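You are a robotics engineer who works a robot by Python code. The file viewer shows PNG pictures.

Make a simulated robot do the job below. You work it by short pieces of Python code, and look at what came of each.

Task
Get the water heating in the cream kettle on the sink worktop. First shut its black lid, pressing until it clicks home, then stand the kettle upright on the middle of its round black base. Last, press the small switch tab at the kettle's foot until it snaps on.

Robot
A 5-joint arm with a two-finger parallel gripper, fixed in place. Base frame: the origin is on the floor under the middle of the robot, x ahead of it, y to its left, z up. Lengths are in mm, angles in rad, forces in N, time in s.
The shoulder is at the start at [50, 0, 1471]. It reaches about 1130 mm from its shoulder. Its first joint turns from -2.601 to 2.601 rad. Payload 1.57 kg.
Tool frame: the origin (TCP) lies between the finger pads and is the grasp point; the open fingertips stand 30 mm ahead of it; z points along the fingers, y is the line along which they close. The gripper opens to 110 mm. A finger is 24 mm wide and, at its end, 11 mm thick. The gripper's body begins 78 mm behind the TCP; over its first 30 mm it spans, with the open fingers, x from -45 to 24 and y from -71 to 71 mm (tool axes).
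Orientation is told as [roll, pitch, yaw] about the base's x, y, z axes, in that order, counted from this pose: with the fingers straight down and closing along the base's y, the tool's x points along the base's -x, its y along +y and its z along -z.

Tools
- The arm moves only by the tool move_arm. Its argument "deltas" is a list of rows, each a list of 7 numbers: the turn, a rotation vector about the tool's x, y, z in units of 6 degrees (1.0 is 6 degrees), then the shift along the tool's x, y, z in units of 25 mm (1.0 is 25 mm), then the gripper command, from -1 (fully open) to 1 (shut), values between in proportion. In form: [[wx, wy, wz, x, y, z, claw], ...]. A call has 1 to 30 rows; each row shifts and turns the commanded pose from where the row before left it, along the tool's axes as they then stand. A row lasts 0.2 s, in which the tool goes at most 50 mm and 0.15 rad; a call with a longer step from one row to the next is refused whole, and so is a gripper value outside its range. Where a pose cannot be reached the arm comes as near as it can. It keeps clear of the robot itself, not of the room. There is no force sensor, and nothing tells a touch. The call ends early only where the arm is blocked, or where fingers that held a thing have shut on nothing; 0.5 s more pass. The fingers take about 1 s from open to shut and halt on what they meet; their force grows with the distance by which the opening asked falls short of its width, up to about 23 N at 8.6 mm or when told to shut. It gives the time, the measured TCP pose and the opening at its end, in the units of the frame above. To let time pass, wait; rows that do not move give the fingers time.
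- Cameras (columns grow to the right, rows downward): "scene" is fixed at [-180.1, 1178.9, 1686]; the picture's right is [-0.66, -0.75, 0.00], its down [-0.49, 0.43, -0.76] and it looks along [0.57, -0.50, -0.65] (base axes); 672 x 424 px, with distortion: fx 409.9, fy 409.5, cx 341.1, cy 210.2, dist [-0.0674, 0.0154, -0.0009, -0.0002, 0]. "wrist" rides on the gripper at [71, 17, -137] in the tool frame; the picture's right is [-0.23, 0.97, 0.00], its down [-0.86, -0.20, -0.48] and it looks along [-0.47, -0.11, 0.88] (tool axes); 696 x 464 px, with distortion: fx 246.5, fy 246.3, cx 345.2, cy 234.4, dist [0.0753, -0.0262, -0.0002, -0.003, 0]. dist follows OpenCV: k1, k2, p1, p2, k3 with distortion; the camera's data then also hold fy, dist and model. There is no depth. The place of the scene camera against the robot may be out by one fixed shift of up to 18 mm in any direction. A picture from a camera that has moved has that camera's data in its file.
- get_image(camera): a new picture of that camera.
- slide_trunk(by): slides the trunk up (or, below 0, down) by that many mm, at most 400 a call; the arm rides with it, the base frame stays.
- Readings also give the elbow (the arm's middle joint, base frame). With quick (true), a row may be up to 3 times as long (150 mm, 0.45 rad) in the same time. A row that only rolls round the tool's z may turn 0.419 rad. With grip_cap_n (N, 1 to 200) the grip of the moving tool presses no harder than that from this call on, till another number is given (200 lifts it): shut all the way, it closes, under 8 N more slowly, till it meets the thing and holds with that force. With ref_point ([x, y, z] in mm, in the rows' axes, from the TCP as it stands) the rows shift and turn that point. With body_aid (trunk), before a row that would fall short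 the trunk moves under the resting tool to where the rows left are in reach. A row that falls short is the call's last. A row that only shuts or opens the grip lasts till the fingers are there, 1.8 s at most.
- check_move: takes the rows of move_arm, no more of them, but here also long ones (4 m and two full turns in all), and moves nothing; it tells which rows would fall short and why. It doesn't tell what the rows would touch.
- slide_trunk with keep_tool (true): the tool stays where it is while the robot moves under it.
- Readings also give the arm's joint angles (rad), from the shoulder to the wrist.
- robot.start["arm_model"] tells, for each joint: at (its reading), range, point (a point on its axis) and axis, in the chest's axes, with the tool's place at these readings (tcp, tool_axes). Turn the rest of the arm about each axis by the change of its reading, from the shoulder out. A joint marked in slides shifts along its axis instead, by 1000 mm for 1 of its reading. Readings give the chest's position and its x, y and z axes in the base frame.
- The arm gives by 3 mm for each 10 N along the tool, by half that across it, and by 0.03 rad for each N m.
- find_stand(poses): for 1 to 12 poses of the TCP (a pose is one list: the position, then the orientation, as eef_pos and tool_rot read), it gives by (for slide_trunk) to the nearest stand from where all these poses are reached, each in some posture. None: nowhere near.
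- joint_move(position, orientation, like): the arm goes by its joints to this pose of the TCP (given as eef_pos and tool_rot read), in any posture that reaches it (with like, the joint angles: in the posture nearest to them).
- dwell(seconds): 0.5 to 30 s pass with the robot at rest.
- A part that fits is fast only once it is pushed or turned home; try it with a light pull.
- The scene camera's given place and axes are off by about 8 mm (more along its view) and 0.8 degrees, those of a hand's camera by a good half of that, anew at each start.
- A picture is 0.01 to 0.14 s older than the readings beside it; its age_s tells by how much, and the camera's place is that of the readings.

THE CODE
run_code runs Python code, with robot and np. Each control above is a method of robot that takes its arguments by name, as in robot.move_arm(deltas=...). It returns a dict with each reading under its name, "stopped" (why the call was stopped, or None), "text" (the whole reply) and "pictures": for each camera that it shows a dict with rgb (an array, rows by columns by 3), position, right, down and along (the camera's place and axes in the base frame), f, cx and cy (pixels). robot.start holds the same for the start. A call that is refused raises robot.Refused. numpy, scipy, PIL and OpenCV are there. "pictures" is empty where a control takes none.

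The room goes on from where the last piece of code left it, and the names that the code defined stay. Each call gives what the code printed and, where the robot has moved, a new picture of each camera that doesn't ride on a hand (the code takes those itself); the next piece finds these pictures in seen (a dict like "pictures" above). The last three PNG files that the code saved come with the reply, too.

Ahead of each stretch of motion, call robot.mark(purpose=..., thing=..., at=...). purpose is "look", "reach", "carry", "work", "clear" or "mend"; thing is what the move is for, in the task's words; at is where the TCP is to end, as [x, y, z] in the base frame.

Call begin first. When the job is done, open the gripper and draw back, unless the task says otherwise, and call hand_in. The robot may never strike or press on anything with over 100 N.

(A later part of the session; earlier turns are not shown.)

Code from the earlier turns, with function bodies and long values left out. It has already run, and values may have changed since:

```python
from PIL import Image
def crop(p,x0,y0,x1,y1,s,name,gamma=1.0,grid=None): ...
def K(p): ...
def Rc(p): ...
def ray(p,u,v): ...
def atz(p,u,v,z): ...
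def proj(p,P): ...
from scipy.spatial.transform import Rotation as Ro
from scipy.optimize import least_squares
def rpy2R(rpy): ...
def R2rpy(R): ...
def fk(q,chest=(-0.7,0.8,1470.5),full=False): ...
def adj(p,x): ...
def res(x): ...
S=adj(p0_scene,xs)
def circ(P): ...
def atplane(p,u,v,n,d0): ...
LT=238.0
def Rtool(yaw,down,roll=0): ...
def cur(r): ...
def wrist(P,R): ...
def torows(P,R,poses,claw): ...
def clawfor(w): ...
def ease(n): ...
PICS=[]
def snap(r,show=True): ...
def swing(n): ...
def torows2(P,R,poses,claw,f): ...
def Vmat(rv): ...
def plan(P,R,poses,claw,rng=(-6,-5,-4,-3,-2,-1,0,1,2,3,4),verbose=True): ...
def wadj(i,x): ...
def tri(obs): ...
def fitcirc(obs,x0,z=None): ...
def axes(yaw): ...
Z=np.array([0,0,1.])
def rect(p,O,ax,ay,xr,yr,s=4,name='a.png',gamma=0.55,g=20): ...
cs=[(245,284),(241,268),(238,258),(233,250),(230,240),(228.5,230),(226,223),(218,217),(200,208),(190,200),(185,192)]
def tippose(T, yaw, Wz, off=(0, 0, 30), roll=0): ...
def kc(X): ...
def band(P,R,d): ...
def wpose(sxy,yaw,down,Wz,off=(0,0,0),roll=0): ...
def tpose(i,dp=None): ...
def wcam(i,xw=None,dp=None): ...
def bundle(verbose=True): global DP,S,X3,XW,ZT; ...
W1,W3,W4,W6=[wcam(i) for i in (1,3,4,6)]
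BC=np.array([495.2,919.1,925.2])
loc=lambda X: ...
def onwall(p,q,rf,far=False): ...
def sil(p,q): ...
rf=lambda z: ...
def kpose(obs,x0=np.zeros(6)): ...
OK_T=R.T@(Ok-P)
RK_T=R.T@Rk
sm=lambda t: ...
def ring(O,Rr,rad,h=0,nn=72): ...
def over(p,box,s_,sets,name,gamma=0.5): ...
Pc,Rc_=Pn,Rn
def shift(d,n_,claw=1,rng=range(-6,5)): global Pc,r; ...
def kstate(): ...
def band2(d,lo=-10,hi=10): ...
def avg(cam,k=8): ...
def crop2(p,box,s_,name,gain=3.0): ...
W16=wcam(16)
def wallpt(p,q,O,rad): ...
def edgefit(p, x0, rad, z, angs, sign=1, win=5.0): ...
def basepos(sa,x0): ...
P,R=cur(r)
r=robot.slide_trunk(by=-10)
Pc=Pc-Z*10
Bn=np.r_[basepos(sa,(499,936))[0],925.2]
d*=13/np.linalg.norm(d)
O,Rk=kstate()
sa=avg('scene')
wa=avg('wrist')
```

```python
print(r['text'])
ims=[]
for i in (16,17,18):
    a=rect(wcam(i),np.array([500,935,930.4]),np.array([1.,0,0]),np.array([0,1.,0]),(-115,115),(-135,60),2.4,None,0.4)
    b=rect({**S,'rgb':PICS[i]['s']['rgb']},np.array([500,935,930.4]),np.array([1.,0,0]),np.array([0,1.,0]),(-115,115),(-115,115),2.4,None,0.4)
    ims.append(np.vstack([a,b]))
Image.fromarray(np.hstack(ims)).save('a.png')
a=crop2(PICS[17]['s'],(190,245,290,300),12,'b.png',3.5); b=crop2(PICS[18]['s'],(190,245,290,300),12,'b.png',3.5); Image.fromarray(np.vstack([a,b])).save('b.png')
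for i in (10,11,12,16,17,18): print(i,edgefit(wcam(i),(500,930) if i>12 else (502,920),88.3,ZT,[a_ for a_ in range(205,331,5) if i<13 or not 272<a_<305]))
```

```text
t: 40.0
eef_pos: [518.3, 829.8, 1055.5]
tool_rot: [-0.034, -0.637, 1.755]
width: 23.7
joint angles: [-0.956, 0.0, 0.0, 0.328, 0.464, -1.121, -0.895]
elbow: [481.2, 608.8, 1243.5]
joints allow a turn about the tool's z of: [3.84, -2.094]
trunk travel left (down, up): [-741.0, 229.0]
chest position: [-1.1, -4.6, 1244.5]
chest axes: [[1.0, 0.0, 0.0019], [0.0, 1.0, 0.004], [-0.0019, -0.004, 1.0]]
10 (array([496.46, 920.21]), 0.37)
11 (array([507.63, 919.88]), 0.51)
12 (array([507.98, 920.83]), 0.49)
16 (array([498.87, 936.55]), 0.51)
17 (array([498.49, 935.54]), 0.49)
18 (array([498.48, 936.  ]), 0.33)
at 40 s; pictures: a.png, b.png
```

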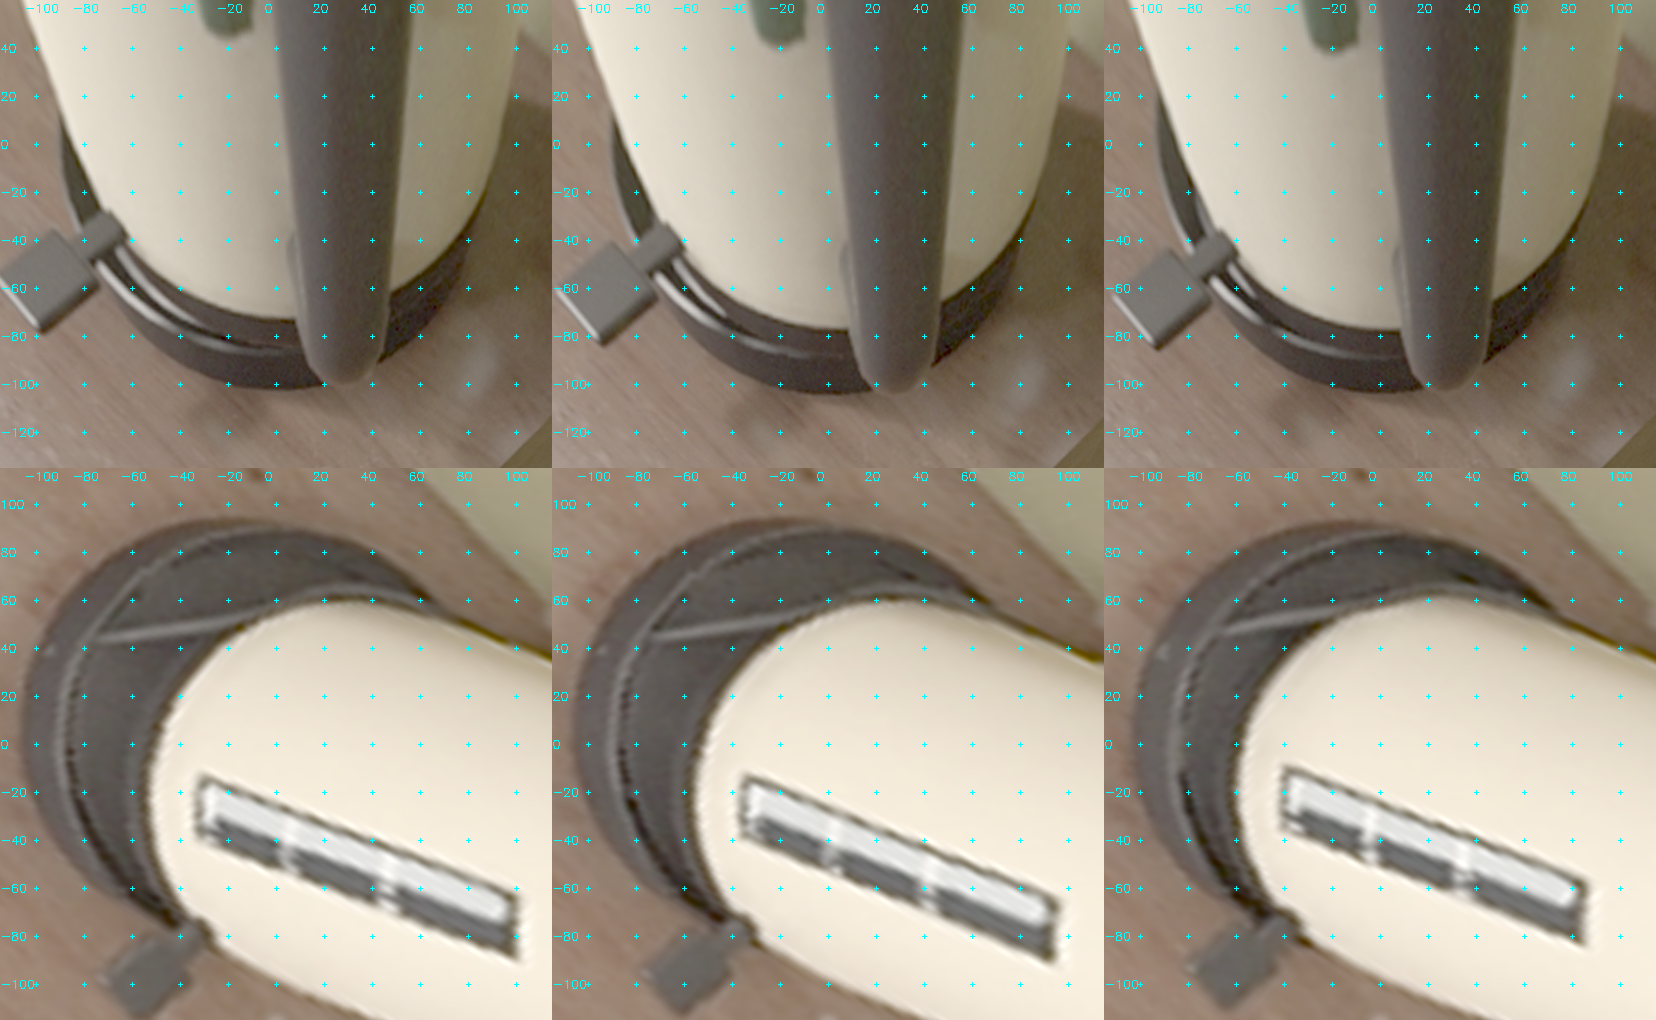

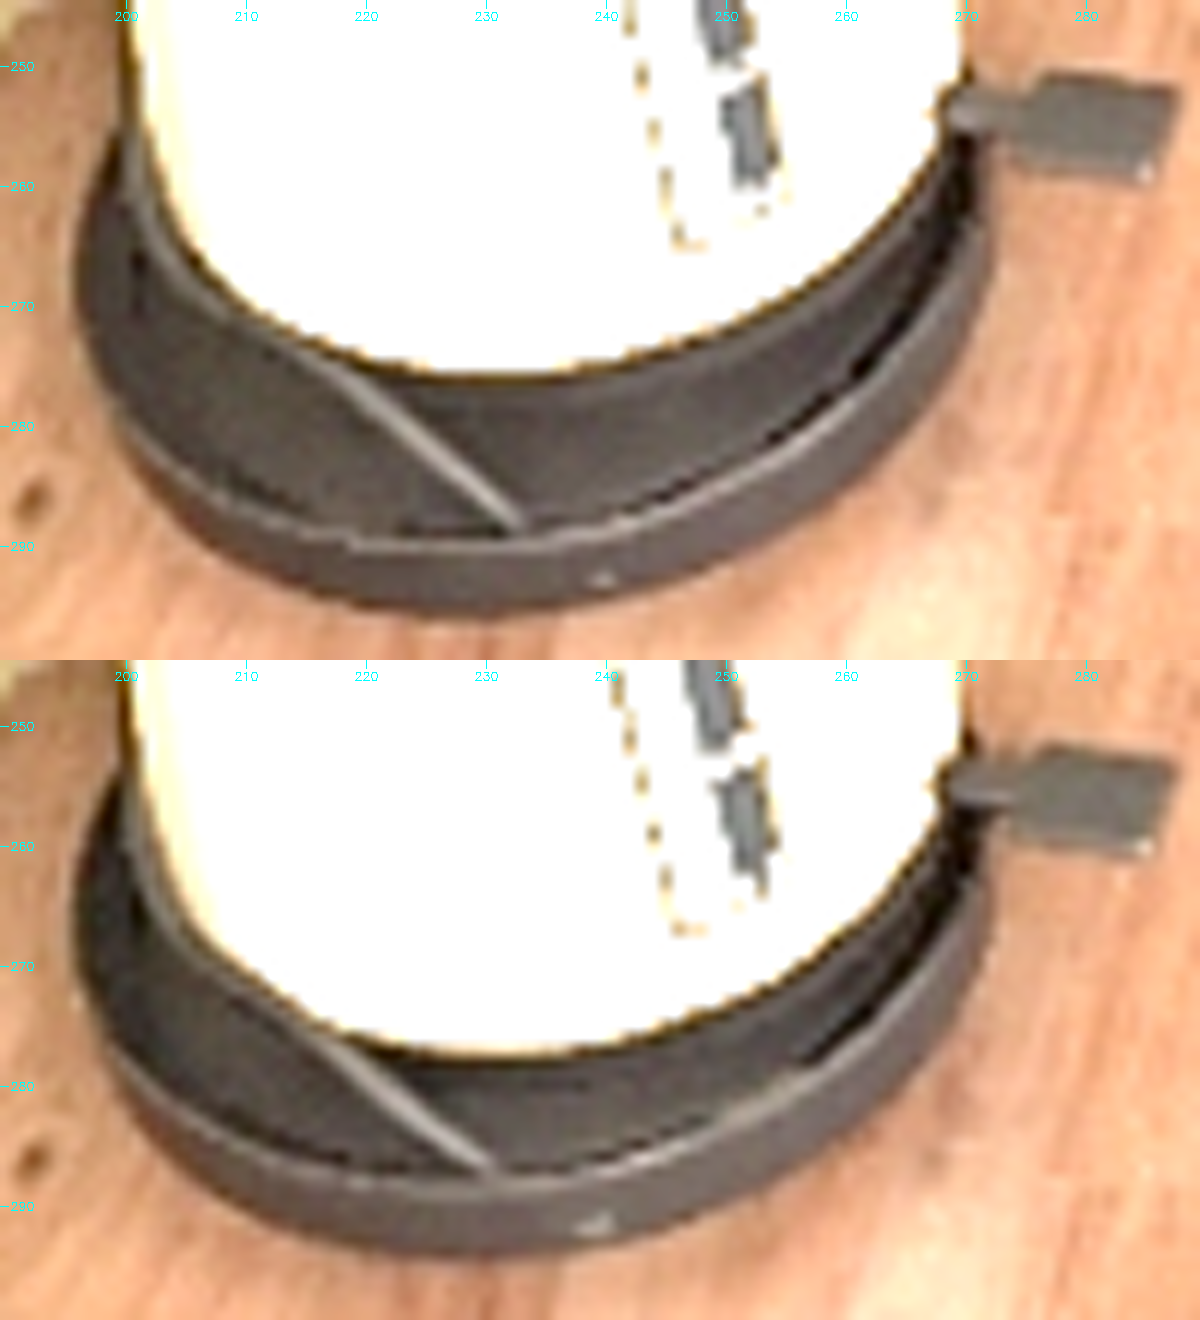

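```python
P16,R16=cur(PICS[16]['r'])
W_free=wrist(P16,R16)+d+Z*(-9.5); R_free=Rtool(100,90-36.3)   # where the hand would hang without contact
u_,v_=axes(112)
HEEL_T=OK_T+R_free.T@(-u_*75)
def freept(Wf,Rf_,pt): return Wf+Rf_@(np.array(pt)+[0,0,LT])
P,R=cur(r); heel=P+R@HEEL_T; print('heel now',heel,'free',freept(W_free,R_free,HEEL_T))
def kmove(heel_xy,dtilt,n_,axis=None):
    global W_free,R_free,Pc,Rc_,r
    axis=-v_ if axis is None else axis
    h0=freept(W_free,R_free,HEEL_T); Wc0=wrist(Pc,Rc_); ps=[]
    for t in (ease(n_) if n_>2 else np.arange(1,n_+1)/n_):
        D=Ro.from_rotvec(axis*np.radians(dtilt)*t).as_matrix(); Rf_=D@R_free
        dW=np.r_[(h0[:2]+(np.array(heel_xy[:2])-h0[:2])*t)-freept(W_free,Rf_,HEEL_T)[:2],0]
        ps.append((Wc0+dW+(D@Rc_)[:,2]*LT,D@Rc_))
    rows=torows(Pc,Rc_,ps,1); t=robot.check_move(deltas=rows)['text']
    if 'every' not in t: print(t); rows=plan(Pc,Rc_,ps,1)
    r=robot.move_arm(deltas=rows); Pc,Rc_=ps[-1]; W_free=W_free+dW; R_free=Rf_
    print([l for l in r['text'].split('\n') if 'reach' in l or 'block' in l]); report()
def ktrunk(dz):
    global W_free,Pc,r
    r=robot.slide_trunk(by=float(dz)); Pc=Pc+Z*dz; W_free=W_free+Z*dz; report()
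def report():
    P,R=cur(r); print(r['stopped'],r['eef_pos'],r['width'],'chest',r['chest position'],r['chest axes'][2],'heel',P+R@HEEL_T,'free',freept(W_free,R_free,HEEL_T)); kstate()
def look():
    global sa,wa
    snap(r,False); sa=avg('scene'); wa=avg('wrist'); i=len(PICS)-1
    b=basepos(sa,(497,938)); print('base',b,edgefit({**wcam(i),'rgb':wa['rgb']},b[0],88.3,ZT,[a_ for a_ in range(220,331,5) if not 272<a_<305]))
    crop2(sa,(170,195,300,305),10,'a.png',2.5); crop2(wa,(210,70,470,310),5,'b.png',2.2)
robot.mark(purpose='mend',thing='cream kettle, heel into the rim of its base',at=[float(v) for v in P-u_*18+Z*15])
kmove(heel,8,7); look()
```

```text
heel now [532.87 852.95 928.35] free [527.83 861.58 925.14]
[]
None [529.5, 816.0, 1070.9] 24.0 chest [-0.2, 1.7, 1242.8] [0.0006, 0.0013, 1.0] heel [534.23 854.36 946.71] free [532.87 852.95 949.72]
foot [506.58 923.32 957.  ] [ 2.26 -7.72 99.53]
pic 19
base (array([499.5 , 936.91]), 0.46) (array([499.88, 938.84]), 0.27)
at 42 s; pictures: scene, a.png, b.png
```

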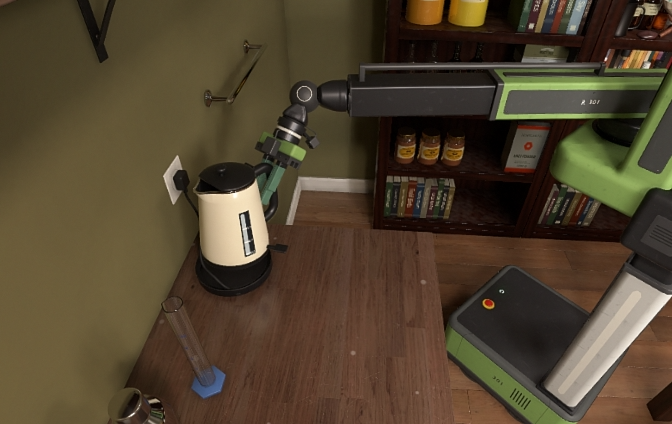

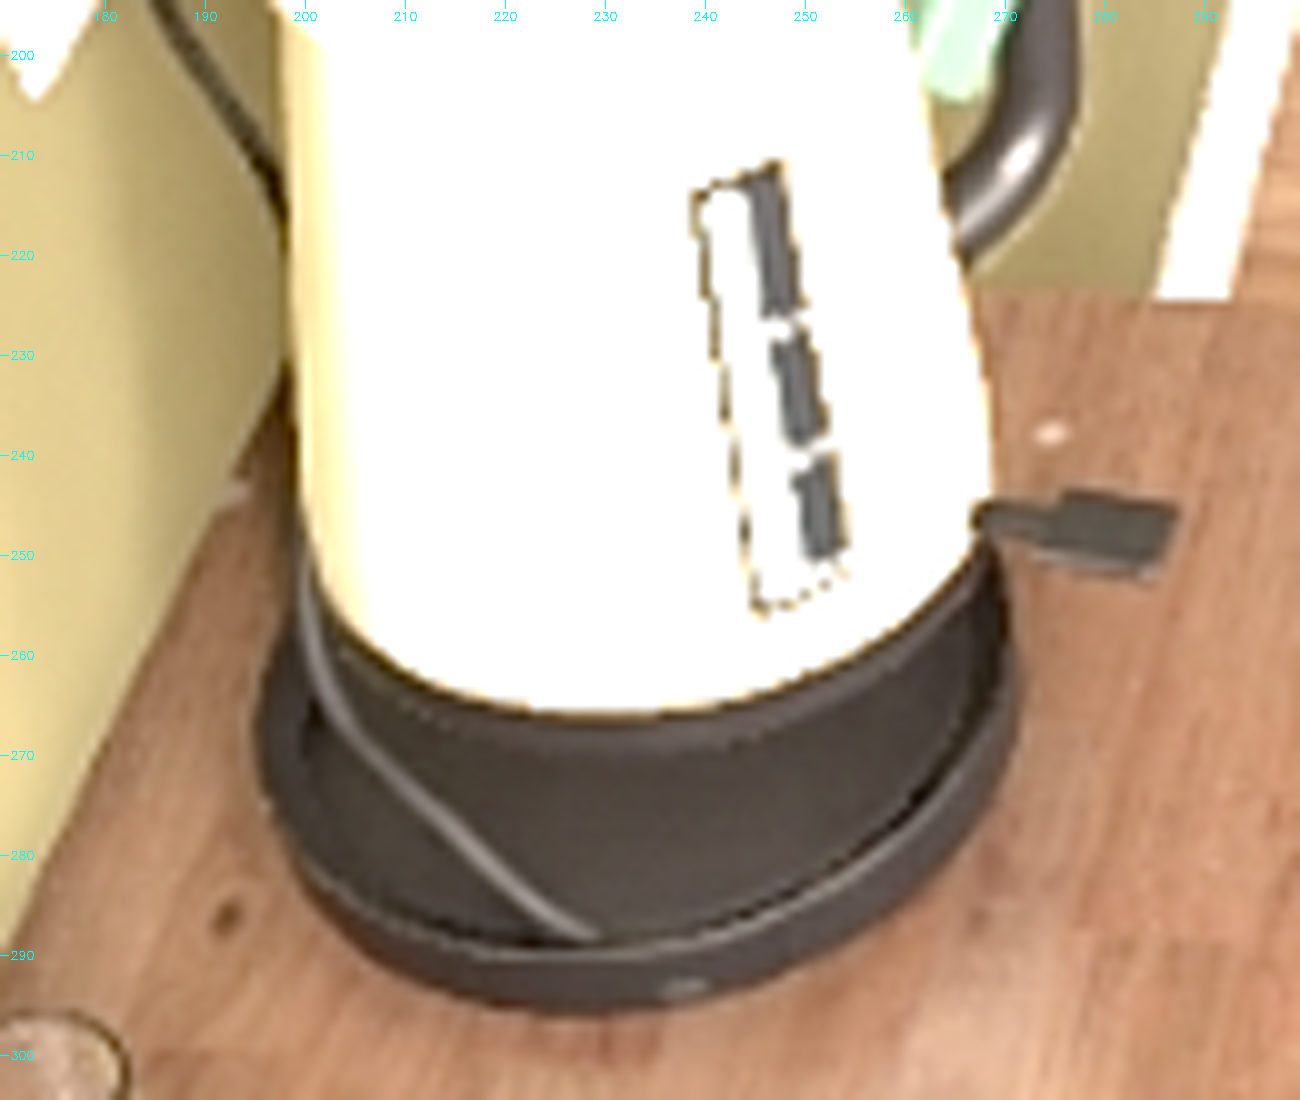

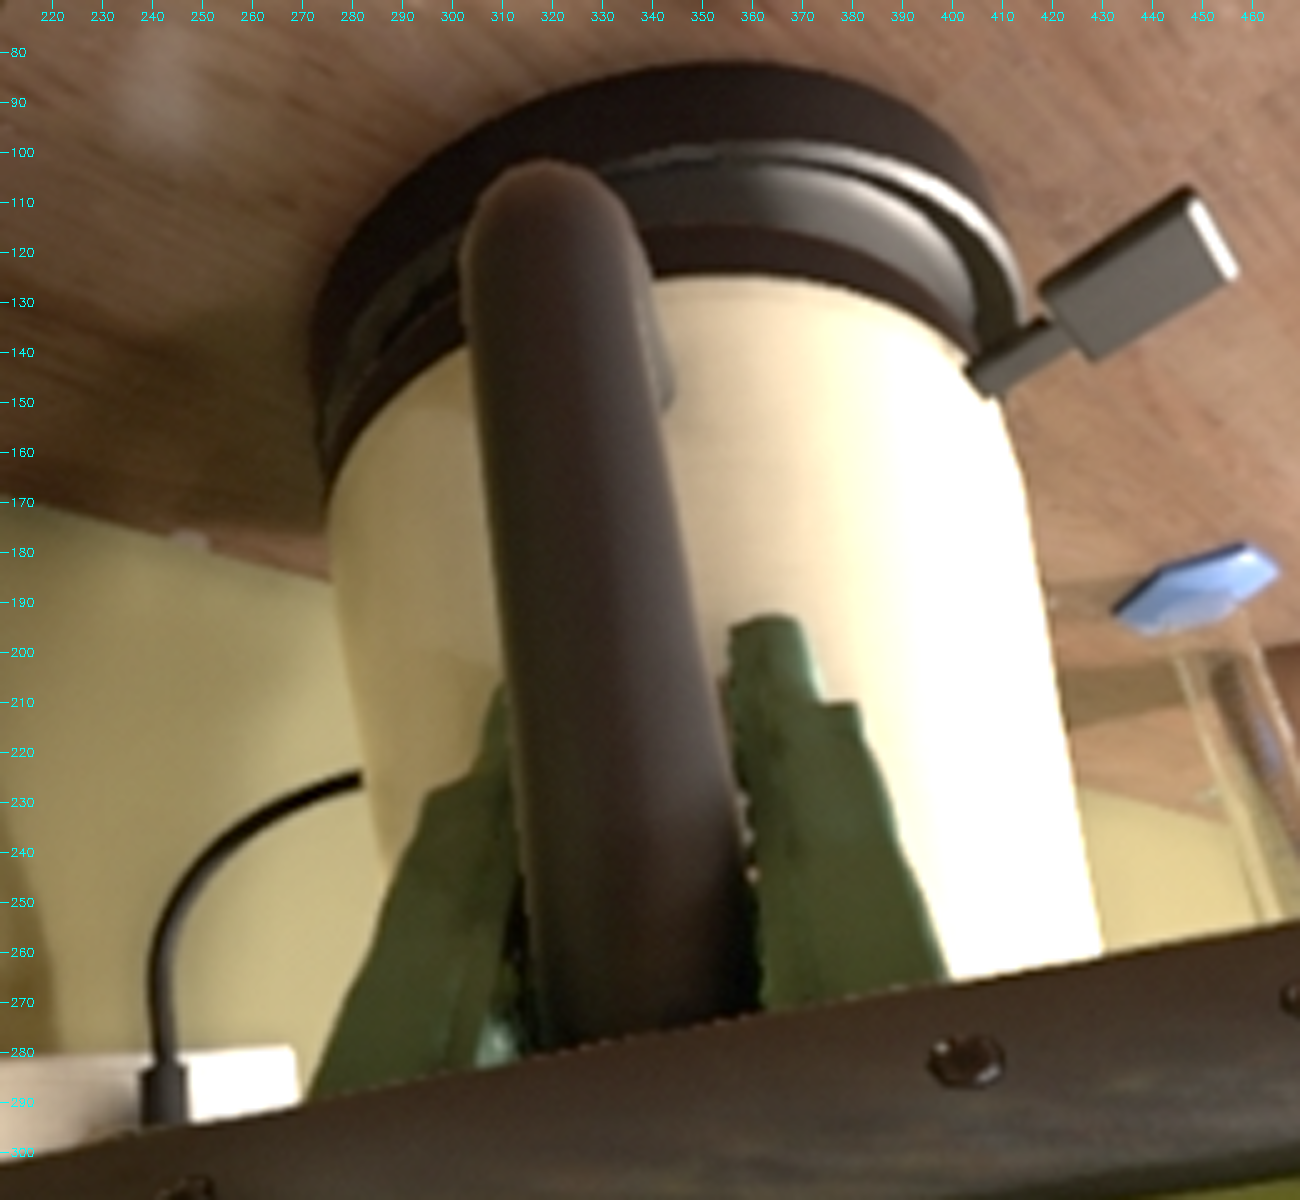

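```python
def segdist(pt,poly):
    a=poly[:-1]; b=poly[1:]; t=np.clip(((pt-a)*(b-a)).sum(1)/((b-a)**2).sum(1),0,1); dd=a+t[:,None]*(b-a)-pt
    i=np.argmin((dd**2).sum(1)); tt=(b-a)[i]/np.linalg.norm((b-a)[i]); return dd[i,0]*tt[1]-dd[i,1]*tt[0]
PLUG=np.array([646,958,1062.])
def cordfit(obs,anchor,init,L=None,N=20):
    init=np.array(init,float); t=np.r_[0,np.cumsum(np.linalg.norm(np.diff(init,axis=0),axis=1))]
    X0=np.array([np.interp(np.linspace(0,t[-1],N),t,init[:,k]) for k in range(3)]).T
    def res(x):
        X=x.reshape(-1,3); sl=np.linalg.norm(np.diff(X,axis=0),axis=1)
        out=[(X[0]-anchor)/1.5,(X[-1]-PLUG)/2,(sl-sl.mean())/0.5,np.diff(X,2,axis=0).ravel()/4,np.diff(X,3,axis=0).ravel()/2.5]
        if L: out.append([(sl.sum()-L)/3])
        for p,qs in obs:
            uv=proj(p,X); out.append([segdist(np.array(q,float),uv)/0.6 for q in qs])
        return np.concatenate(out)
    o=least_squares(res,X0.ravel(),max_nfev=60); X=o.x.reshape(-1,3); print('cost',o.cost,'len',np.linalg.norm(np.diff(X,axis=0),axis=1).sum()); return X
A0=atz(S,251,289,917)
X0=cordfit([(S,cs[:-1]),(W1,[(361,182.5),(348,191),(335,199),(322,205),(310,213),(285,224.5),(270,226.5),(258,232),(247,245),(239,262)]),(W6,[(172,224.5),(150,226),(120,228.5),(100,230),(75,233),(40,233),(5,233.5)])],A0,[A0,(472,937,961),(548,917,1006),(626,943,1016),PLUG])
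print(X0)
A=atz(S,238,293.3,917)
X=cordfit([(S,[(228,288),(220,281.7),(213,275.5),(207,270),(202,263),(200,255),(198.5,243),(197.8,230),(197,214),(191,204),(186,196)]),(wcam(19),[(281,225.5),(270,229),(258,235),(247,246),(242,260),(242,280)])],A,[A,(480,1000,945),(530,1000,970),(620,965,1010),PLUG])
O,Rk=kstate()
for x in X[:12]:
    v=Rk.T@(x-O); b=x[:2]-[499.7,937.8]; print(x,'kettle r %.1f h %.1f ang %.0f | base r %.1f'%(np.hypot(*v[:2]),v[2],np.degrees(np.arctan2(*(x-O)[1::-1])),np.linalg.norm(b)))
```

```text
cost 24.820367768596316 len 309.79276946279913
[[ 409.36  947.23  917.1 ]
 [ 422.61  949.02  926.48]
 [ 435.52  946.29  936.  ]
 [ 448.14  942.19  945.56]
 [ 461.21  938.89  954.78]
 [ 475.12  936.57  963.02]
 [ 489.34  934.74  970.87]
 [ 502.64  931.54  979.74]
 [ 514.82  926.51  989.42]
 [ 527.09  921.3   998.9 ]
 [ 541.26  917.1  1005.59]
 [ 557.18  915.1  1007.68]
 [ 573.39  916.24 1006.46]
 [ 589.05  920.68 1005.4 ]
 [ 603.73  927.6  1006.8 ]
 [ 617.02  935.73 1011.6 ]
 [ 628.65  943.66 1019.84]
 [ 638.12  950.4  1031.25]
 [ 644.46  955.42 1045.35]
 [ 647.11  958.47 1061.21]]
cost 8.921969005519088 len 301.7710400041535
foot [506.58 923.32 957.  ] [ 2.26 -7.72 99.53]
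[417.73 974.6  916.92] kettle r 97.3 h -51.6 ang 150 | base r 89.9
[430.77 982.04 922.12] kettle r 90.8 h -46.6 ang 142 | base r 81.9
[444.22 988.29 927.83] kettle r 85.4 h -40.9 ang 134 | base r 75.0
[457.96 993.48 933.91] kettle r 81.4 h -34.7 ang 125 | base r 69.6
[471.87 998.08 940.09] kettle r 79.3 h -28.3 ang 115 | base r 66.4
[ 485.96 1002.05  946.3 ] kettle r 79.1 h -21.8 ang 105 | base r 65.7
[ 500.28 1004.5   952.73] kettle r 80.2 h -14.8 ang 94 | base r 66.7
[ 514.59 1004.27  959.52] kettle r 81.1 h -7.2 ang 84 | base r 68.1
[ 528.42 1000.94  966.56] kettle r 81.2 h 1.0 ang 74 | base r 69.4
[541.66 995.53 973.55] kettle r 81.4 h 9.4 ang 64 | base r 71.4
[554.53 989.01 980.26] kettle r 82.7 h 17.7 ang 54 | base r 75.0
[567.36 981.98 986.5 ] kettle r 85.7 h 25.5 ang 44 | base r 80.8
at 42 s; pictures: none, as the robot has not moved
```

```python
P,R=cur(r); W_free=wrist(P,R); R_free=R.copy()
robot.mark(purpose='carry',thing='cream kettle',at=[float(v) for v in P+u_*7-Z*19])
ktrunk(-14)
P,R=cur(r); W_free=wrist(P,R); R_free=R.copy()
kmove(P+R@HEEL_T+axes(110)[0]*7,0,5); look()
```

```text
None [529.4, 816.6, 1057.4] 24.0 chest [-0.1, 0.9, 1229.1] [0.0006, 0.0012, 1.0] heel [534.61 855.36 933.36] free [534.23 854.36 932.71]
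foot [507.27 924.41 943.81] [ 2.09 -7.89 99.28]
[]
None [526.2, 822.3, 1058.8] 24.0 chest [-0.2, 0.9, 1229.1] [0.0005, 0.0012, 1.0] heel [530.84 861.51 934.88] free [532.22 861.93 933.36]
foot [503.27 930.43 945.67] [ 2.25 -8.12 99.47]
pic 20
base (array([499.46, 936.96]), 0.48) (array([499.73, 938.04]), 0.38)
at 45 s; pictures: scene, a.png, b.png
```

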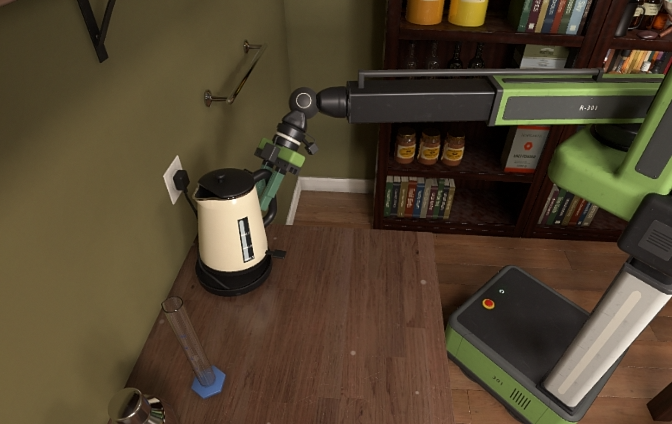

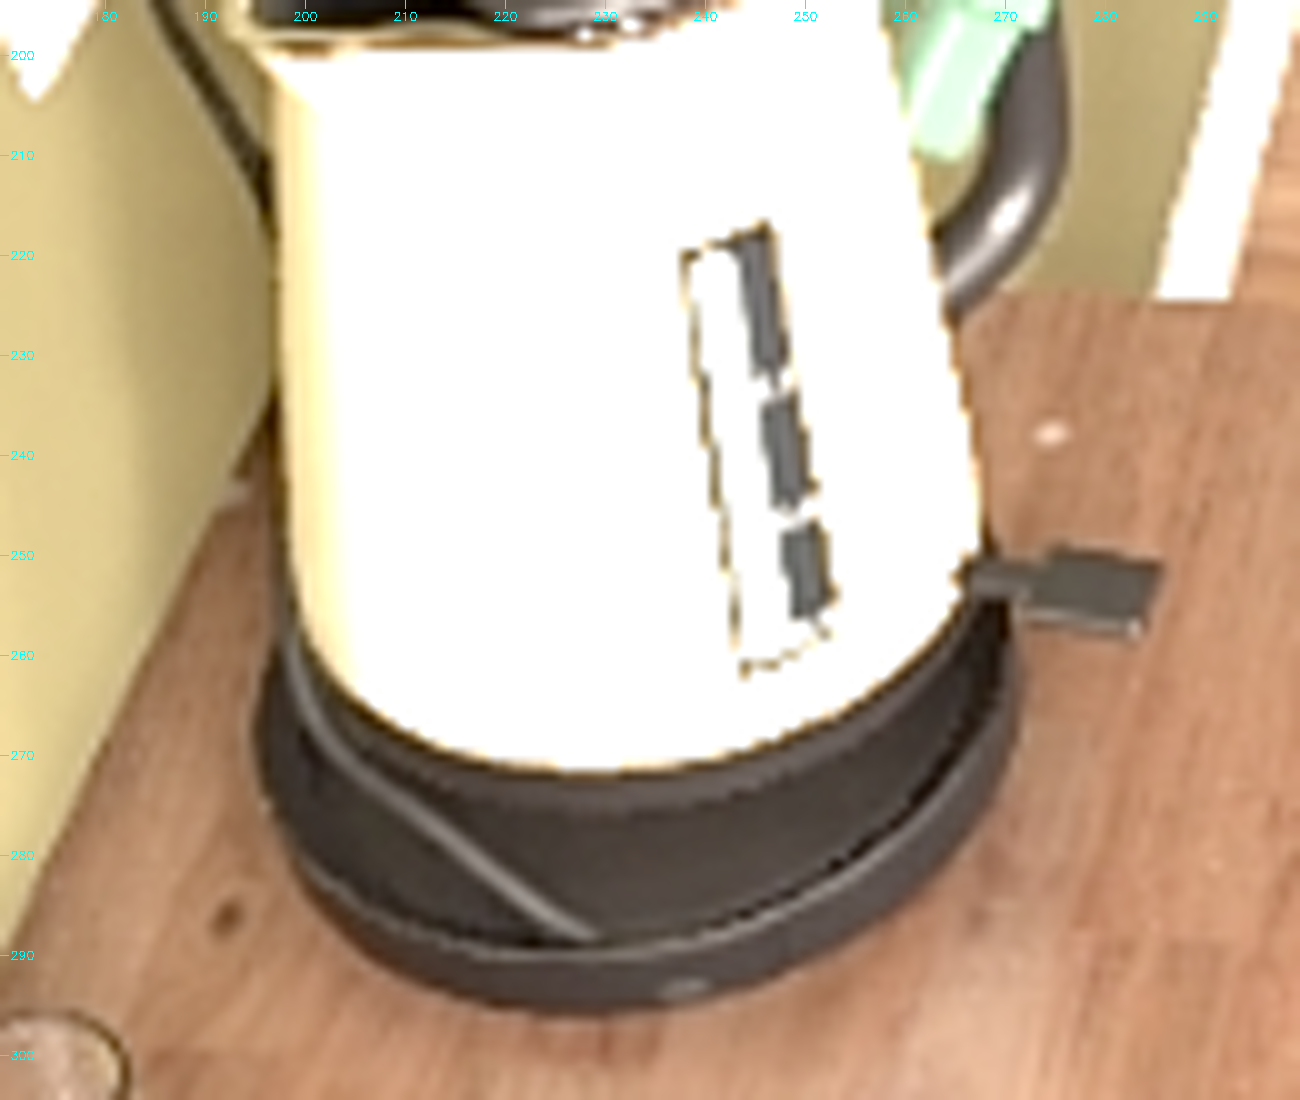

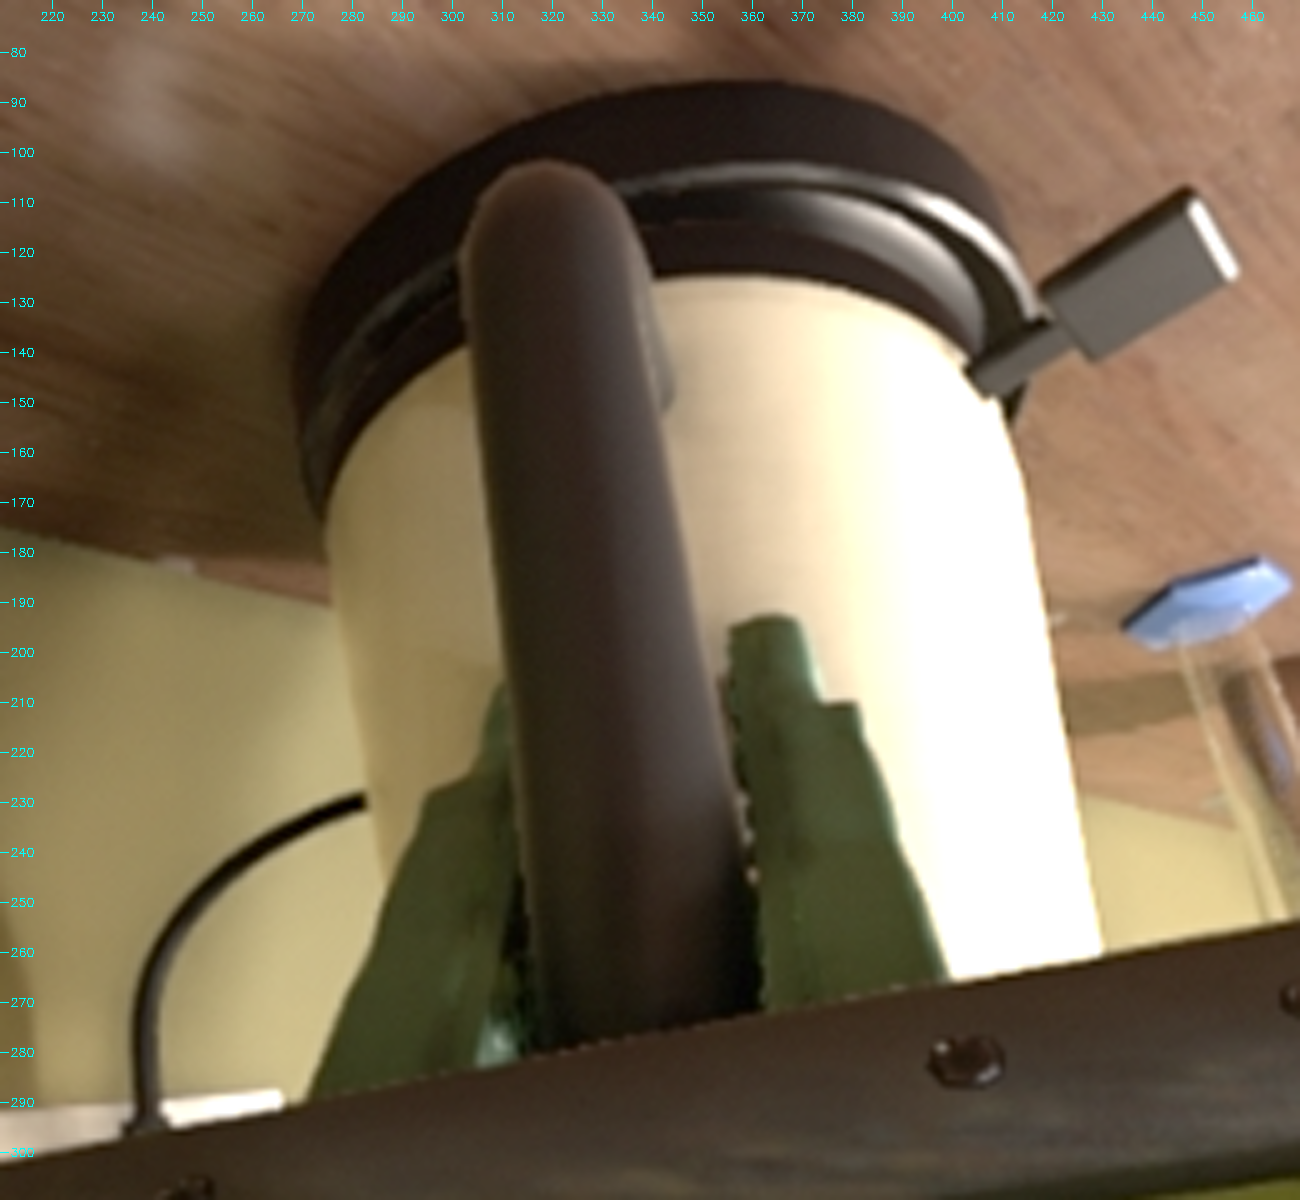

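```python
X=cordfit([(S,[(228,288),(220,282.5),(213,277.5),(207,273.3),(202,268.5),(198.7,261),(197,248),(196.3,232),(195.5,215),(190.5,204),(186,196)]),(wcam(20),[(282,230),(270,234.5),(256,242.5),(244,256),(239,272),(239,288)])],A,X,L=304)
O,Rk=kstate(); Bn=np.array([499.6,937.5,925.2])
for x in X[:12]:
    v=Rk.T@(x-O); b=x[:2]-Bn[:2]; print(x,'kettle r %.1f (plan %.1f) h %.1f ang %.0f | base r %.1f'%(np.hypot(*v[:2]),np.linalg.norm((x-O)[:2]),v[2],np.degrees(np.arctan2(*(x-O)[1::-1])),np.linalg.norm(b)))
ims=[crop2(PICS[i]['s'],(190,250,255,300),11,'a.png',4) for i in (16,18,19,20)]
Image.fromarray(np.vstack([np.hstack(ims[:2]),np.hstack(ims[2:])])).save('a.png')
Ok,Rk2=kpose([(S,dict(wa=(237.4,219.7),wb=(246.4,216.6),wc=(243.6,262.2),wd=(252.7,257.8))),(wcam(20),dict(t1=(418,128.5),t2=(447.3,107.3),t3=(457.3,123.8),t4=(428.3,142)))],np.r_[0.1,0,-.1,345,-30,36]); print(Ok,Ro.from_matrix(Rk2).as_euler('xyz',degrees=True))
```

```text
cost 7.919323926168406 len 304.4234870335346
foot [503.27 930.43 945.67] [ 2.25 -8.12 99.47]
[417.93 974.64 917.05] kettle r 92.2 (plan 96.1) h -39.5 ang 153 | base r 89.7
[430.71 982.24 923.07] kettle r 85.6 (plan 89.2) h -33.7 ang 144 | base r 82.1
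[443.84 989.12 929.22] kettle r 80.5 (plan 83.5) h -27.8 ang 135 | base r 76.0
[457.27 995.45 935.32] kettle r 77.3 (plan 79.6) h -21.7 ang 125 | base r 71.8
[ 470.95 1001.52  941.12] kettle r 76.6 (plan 78.1) h -15.9 ang 114 | base r 70.1
[ 485.01 1007.01  946.62] kettle r 78.1 (plan 78.7) h -10.4 ang 103 | base r 71.0
[ 499.61 1010.51  952.18] kettle r 80.3 (plan 80.2) h -4.4 ang 93 | base r 73.0
[ 514.46 1010.53  958.07] kettle r 81.8 (plan 80.9) h 2.3 ang 82 | base r 74.5
[ 528.84 1007.01  964.16] kettle r 82.3 (plan 80.7) h 9.7 ang 72 | base r 75.4
[ 542.45 1001.07  970.22] kettle r 82.6 (plan 80.8) h 17.3 ang 61 | base r 76.7
[555.56 994.02 976.21] kettle r 84.2 (plan 82.3) h 25.0 ang 51 | base r 79.5
[568.54 986.62 982.07] kettle r 87.6 (plan 86.1) h 32.6 ang 41 | base r 84.7
res [-0.  -1.   0.2 -0.1  0.3  0.5  1.1  0.9  0.4  0.6  0.6  0.8 -0.7 -0.4
 -0.8 -0.8]
[504.52 928.7  943.17] [  2.87  -7.33 100.16]
at 45 s; pictures: a.png
```

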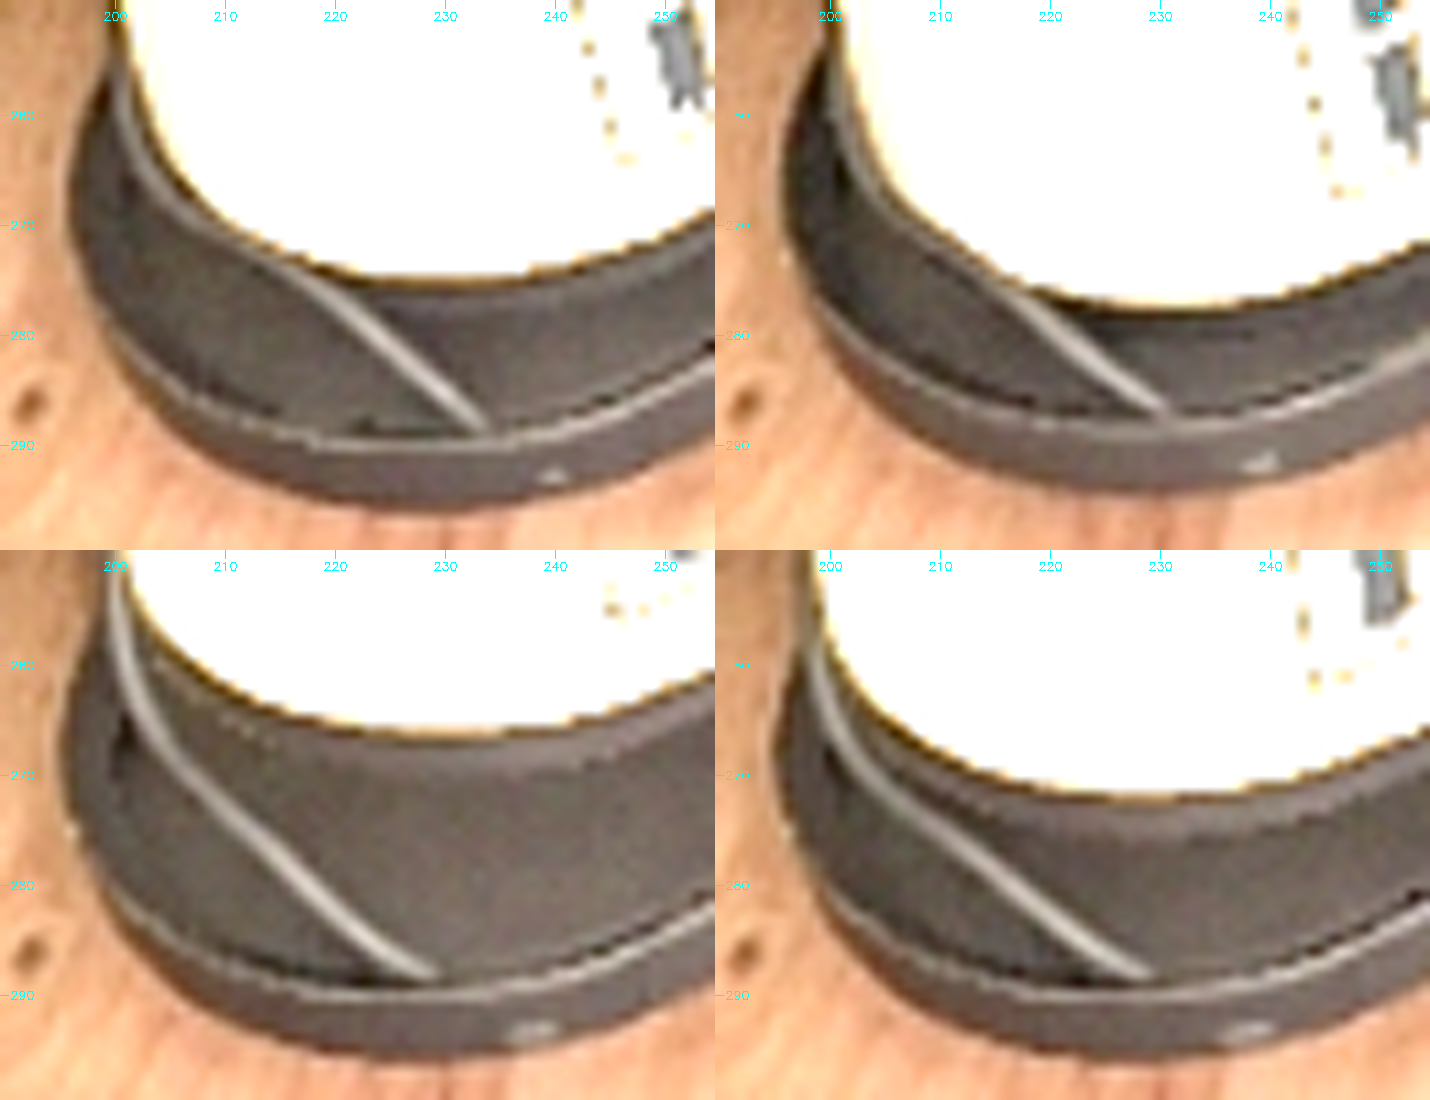

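```python
P,R=cur(r)
OK_T=OK_T+0.7*(R.T@(Ok-P)-OK_T); RK_T=Ro.from_rotvec(0.4*Ro.from_matrix(R.T@Rk2@RK_T.T).as_rotvec()).as_matrix()@RK_T
HEEL_T=OK_T+Rtool(100,90-36.3).T@(-u_*75)
robot.mark(purpose='carry',thing='cream kettle',at=[float(v) for v in Bn-Rtool(100,53.5)@OK_T])
ktrunk(9)
P,R=cur(r); W_free=wrist(P,R); R_free=R.copy()
kmove(P+R@HEEL_T+u_*1,-5.5,7); look()
```

```text
None [525.7, 823.5, 1066.4] 24.0 chest [0.7, 0.6, 1238.3] [0.0005, 0.0012, 1.0] heel [530.84 860.84 940.52] free [533.09 860.71 940.62]
foot [503.11 929.73 950.99] [ 2.67 -7.52 99.88]
[]
None [520.6, 833.7, 1053.1] 24.0 chest [0.7, 0.4, 1238.6] [0.0005, 0.0011, 1.0] heel [530.58 860.73 924.89] free [530.47 861.77 923.1 ]
foot [502.64 930.23 928.7 ] [ 1.34 -2.57 99.95]
pic 21
base (array([499.66, 937.03]), 0.48) (array([500.31, 937.22]), 0.52)
at 47 s; pictures: scene, a.png, b.png
```

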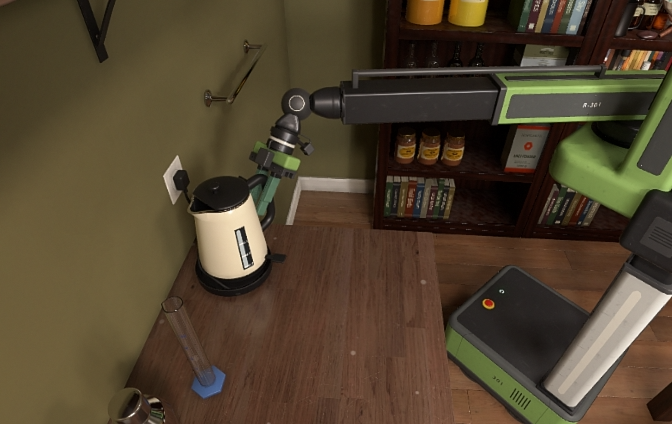

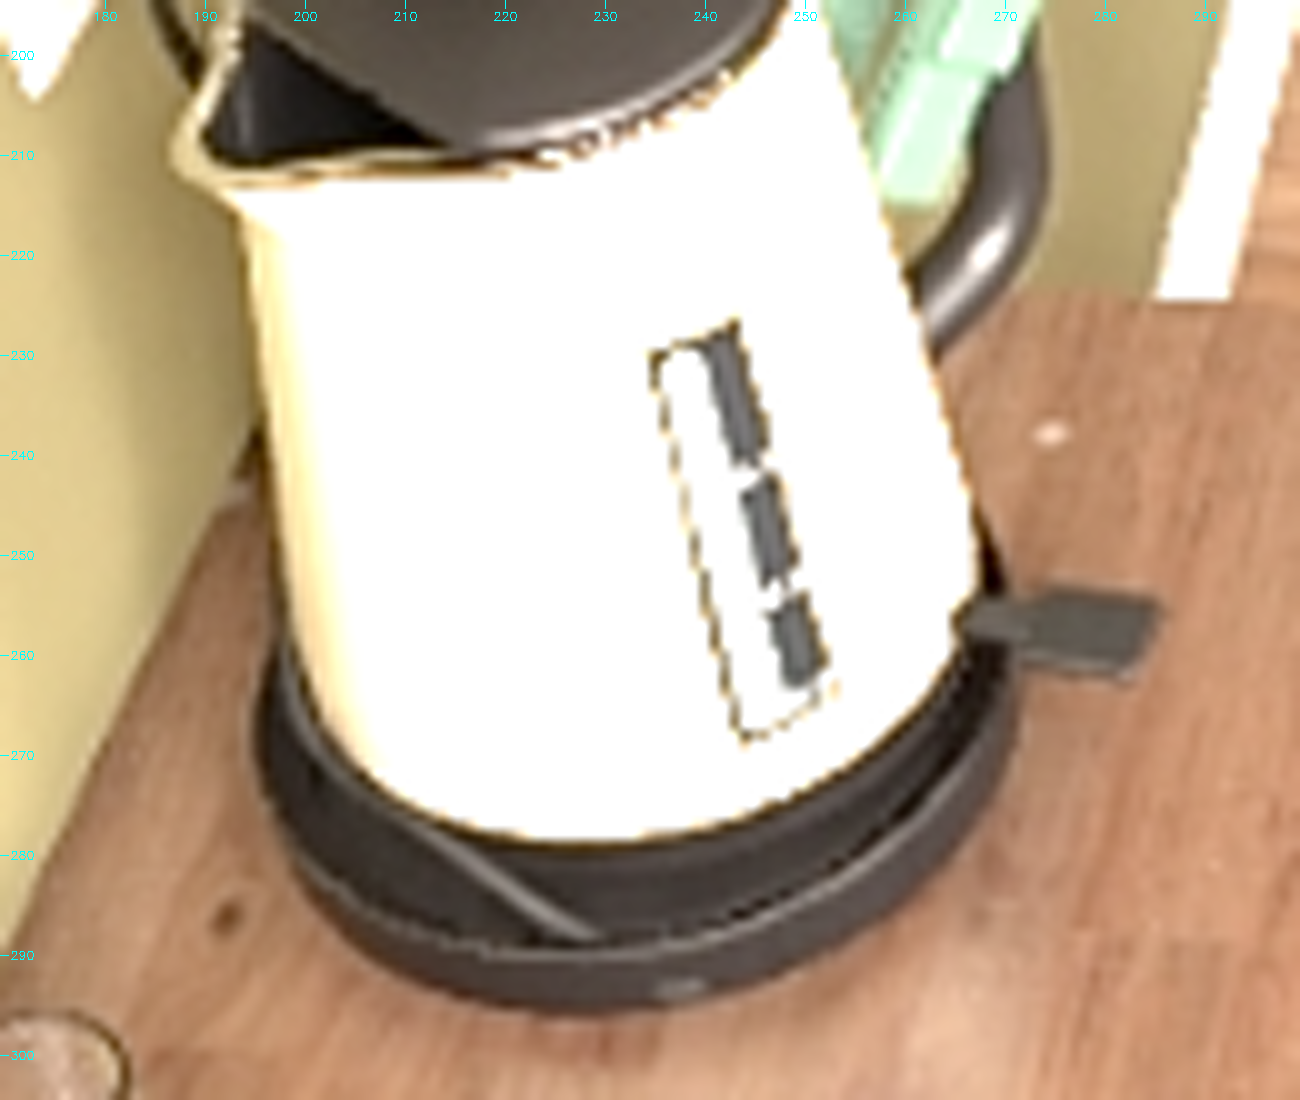

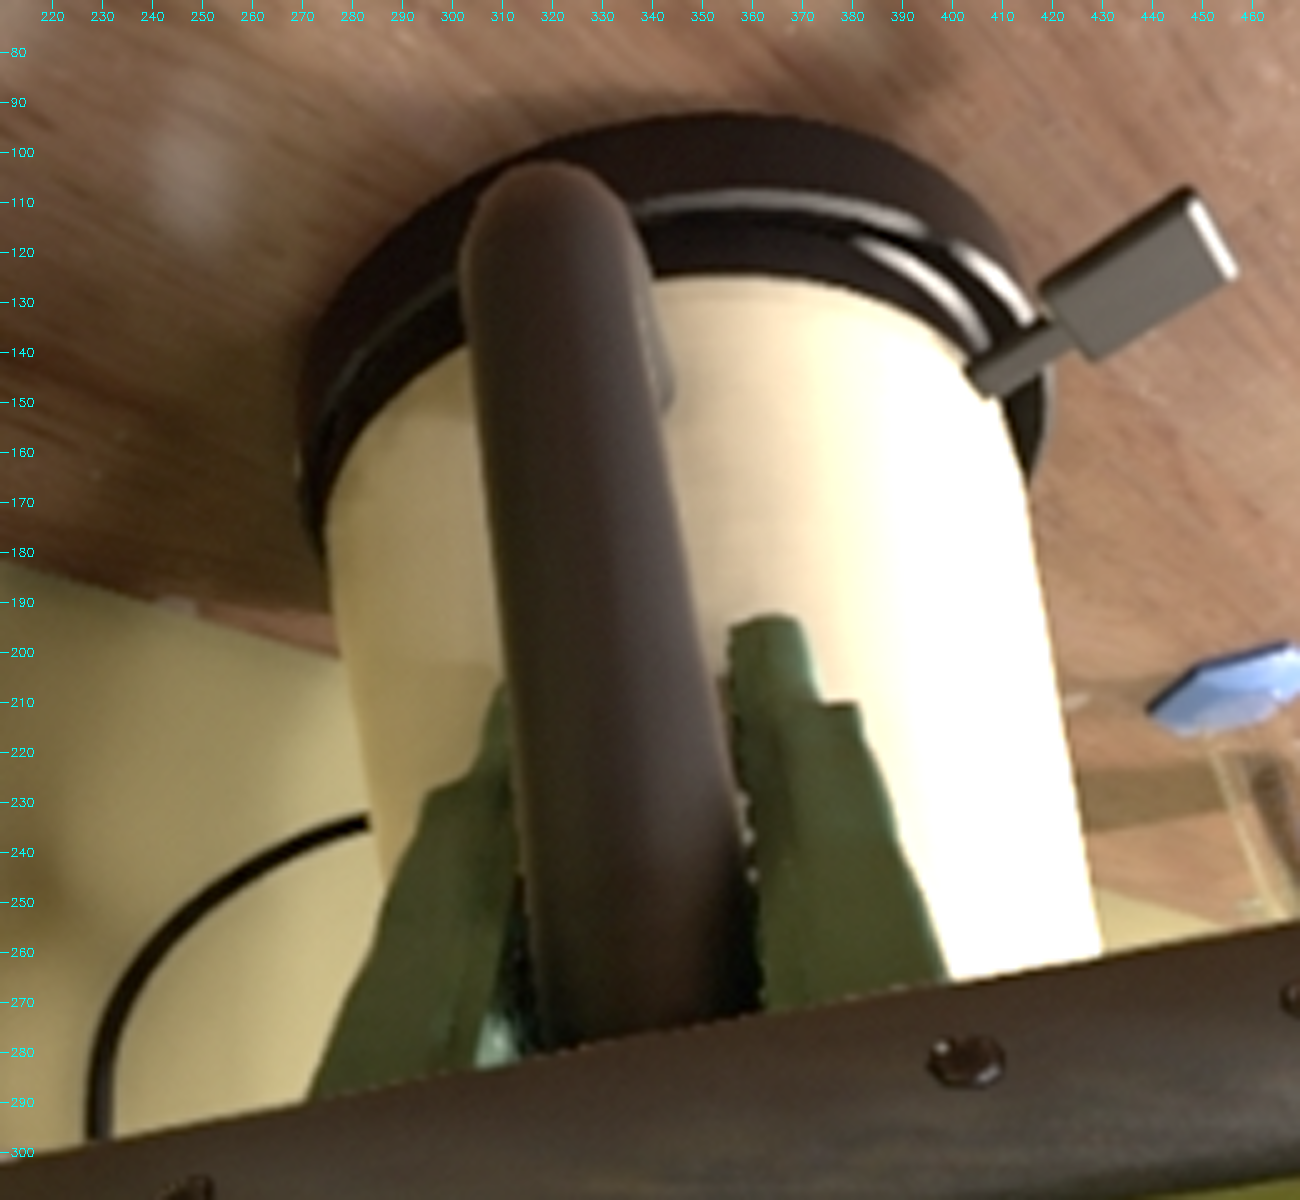

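```python
P,R=cur(r); W_free=wrist(P,R); R_free=R.copy(); O,Rk=kstate(); Bn=np.array([499.9,937.1,925.2])
kmove(P+R@HEEL_T+(Bn-O)*np.array([1,1,0]),-1.9,6); look()
```

```text
foot [502.64 930.23 928.7 ] [ 1.34 -2.57 99.95]
[]
None [517.7, 844.5, 1049.2] 24.0 chest [0.9, 0.6, 1239.7] [0.0004, 0.0006, 1.0] heel [529.52 868.82 920.61] free [527.84 867.6  919.47]
foot [501.68 938.43 922.57] [ 0.76 -1.25 99.85]
pic 22
base (array([499.37, 938.08]), 0.25) (array([499.92, 938.14]), 0.47)
at 49 s; pictures: scene, a.png, b.png
```

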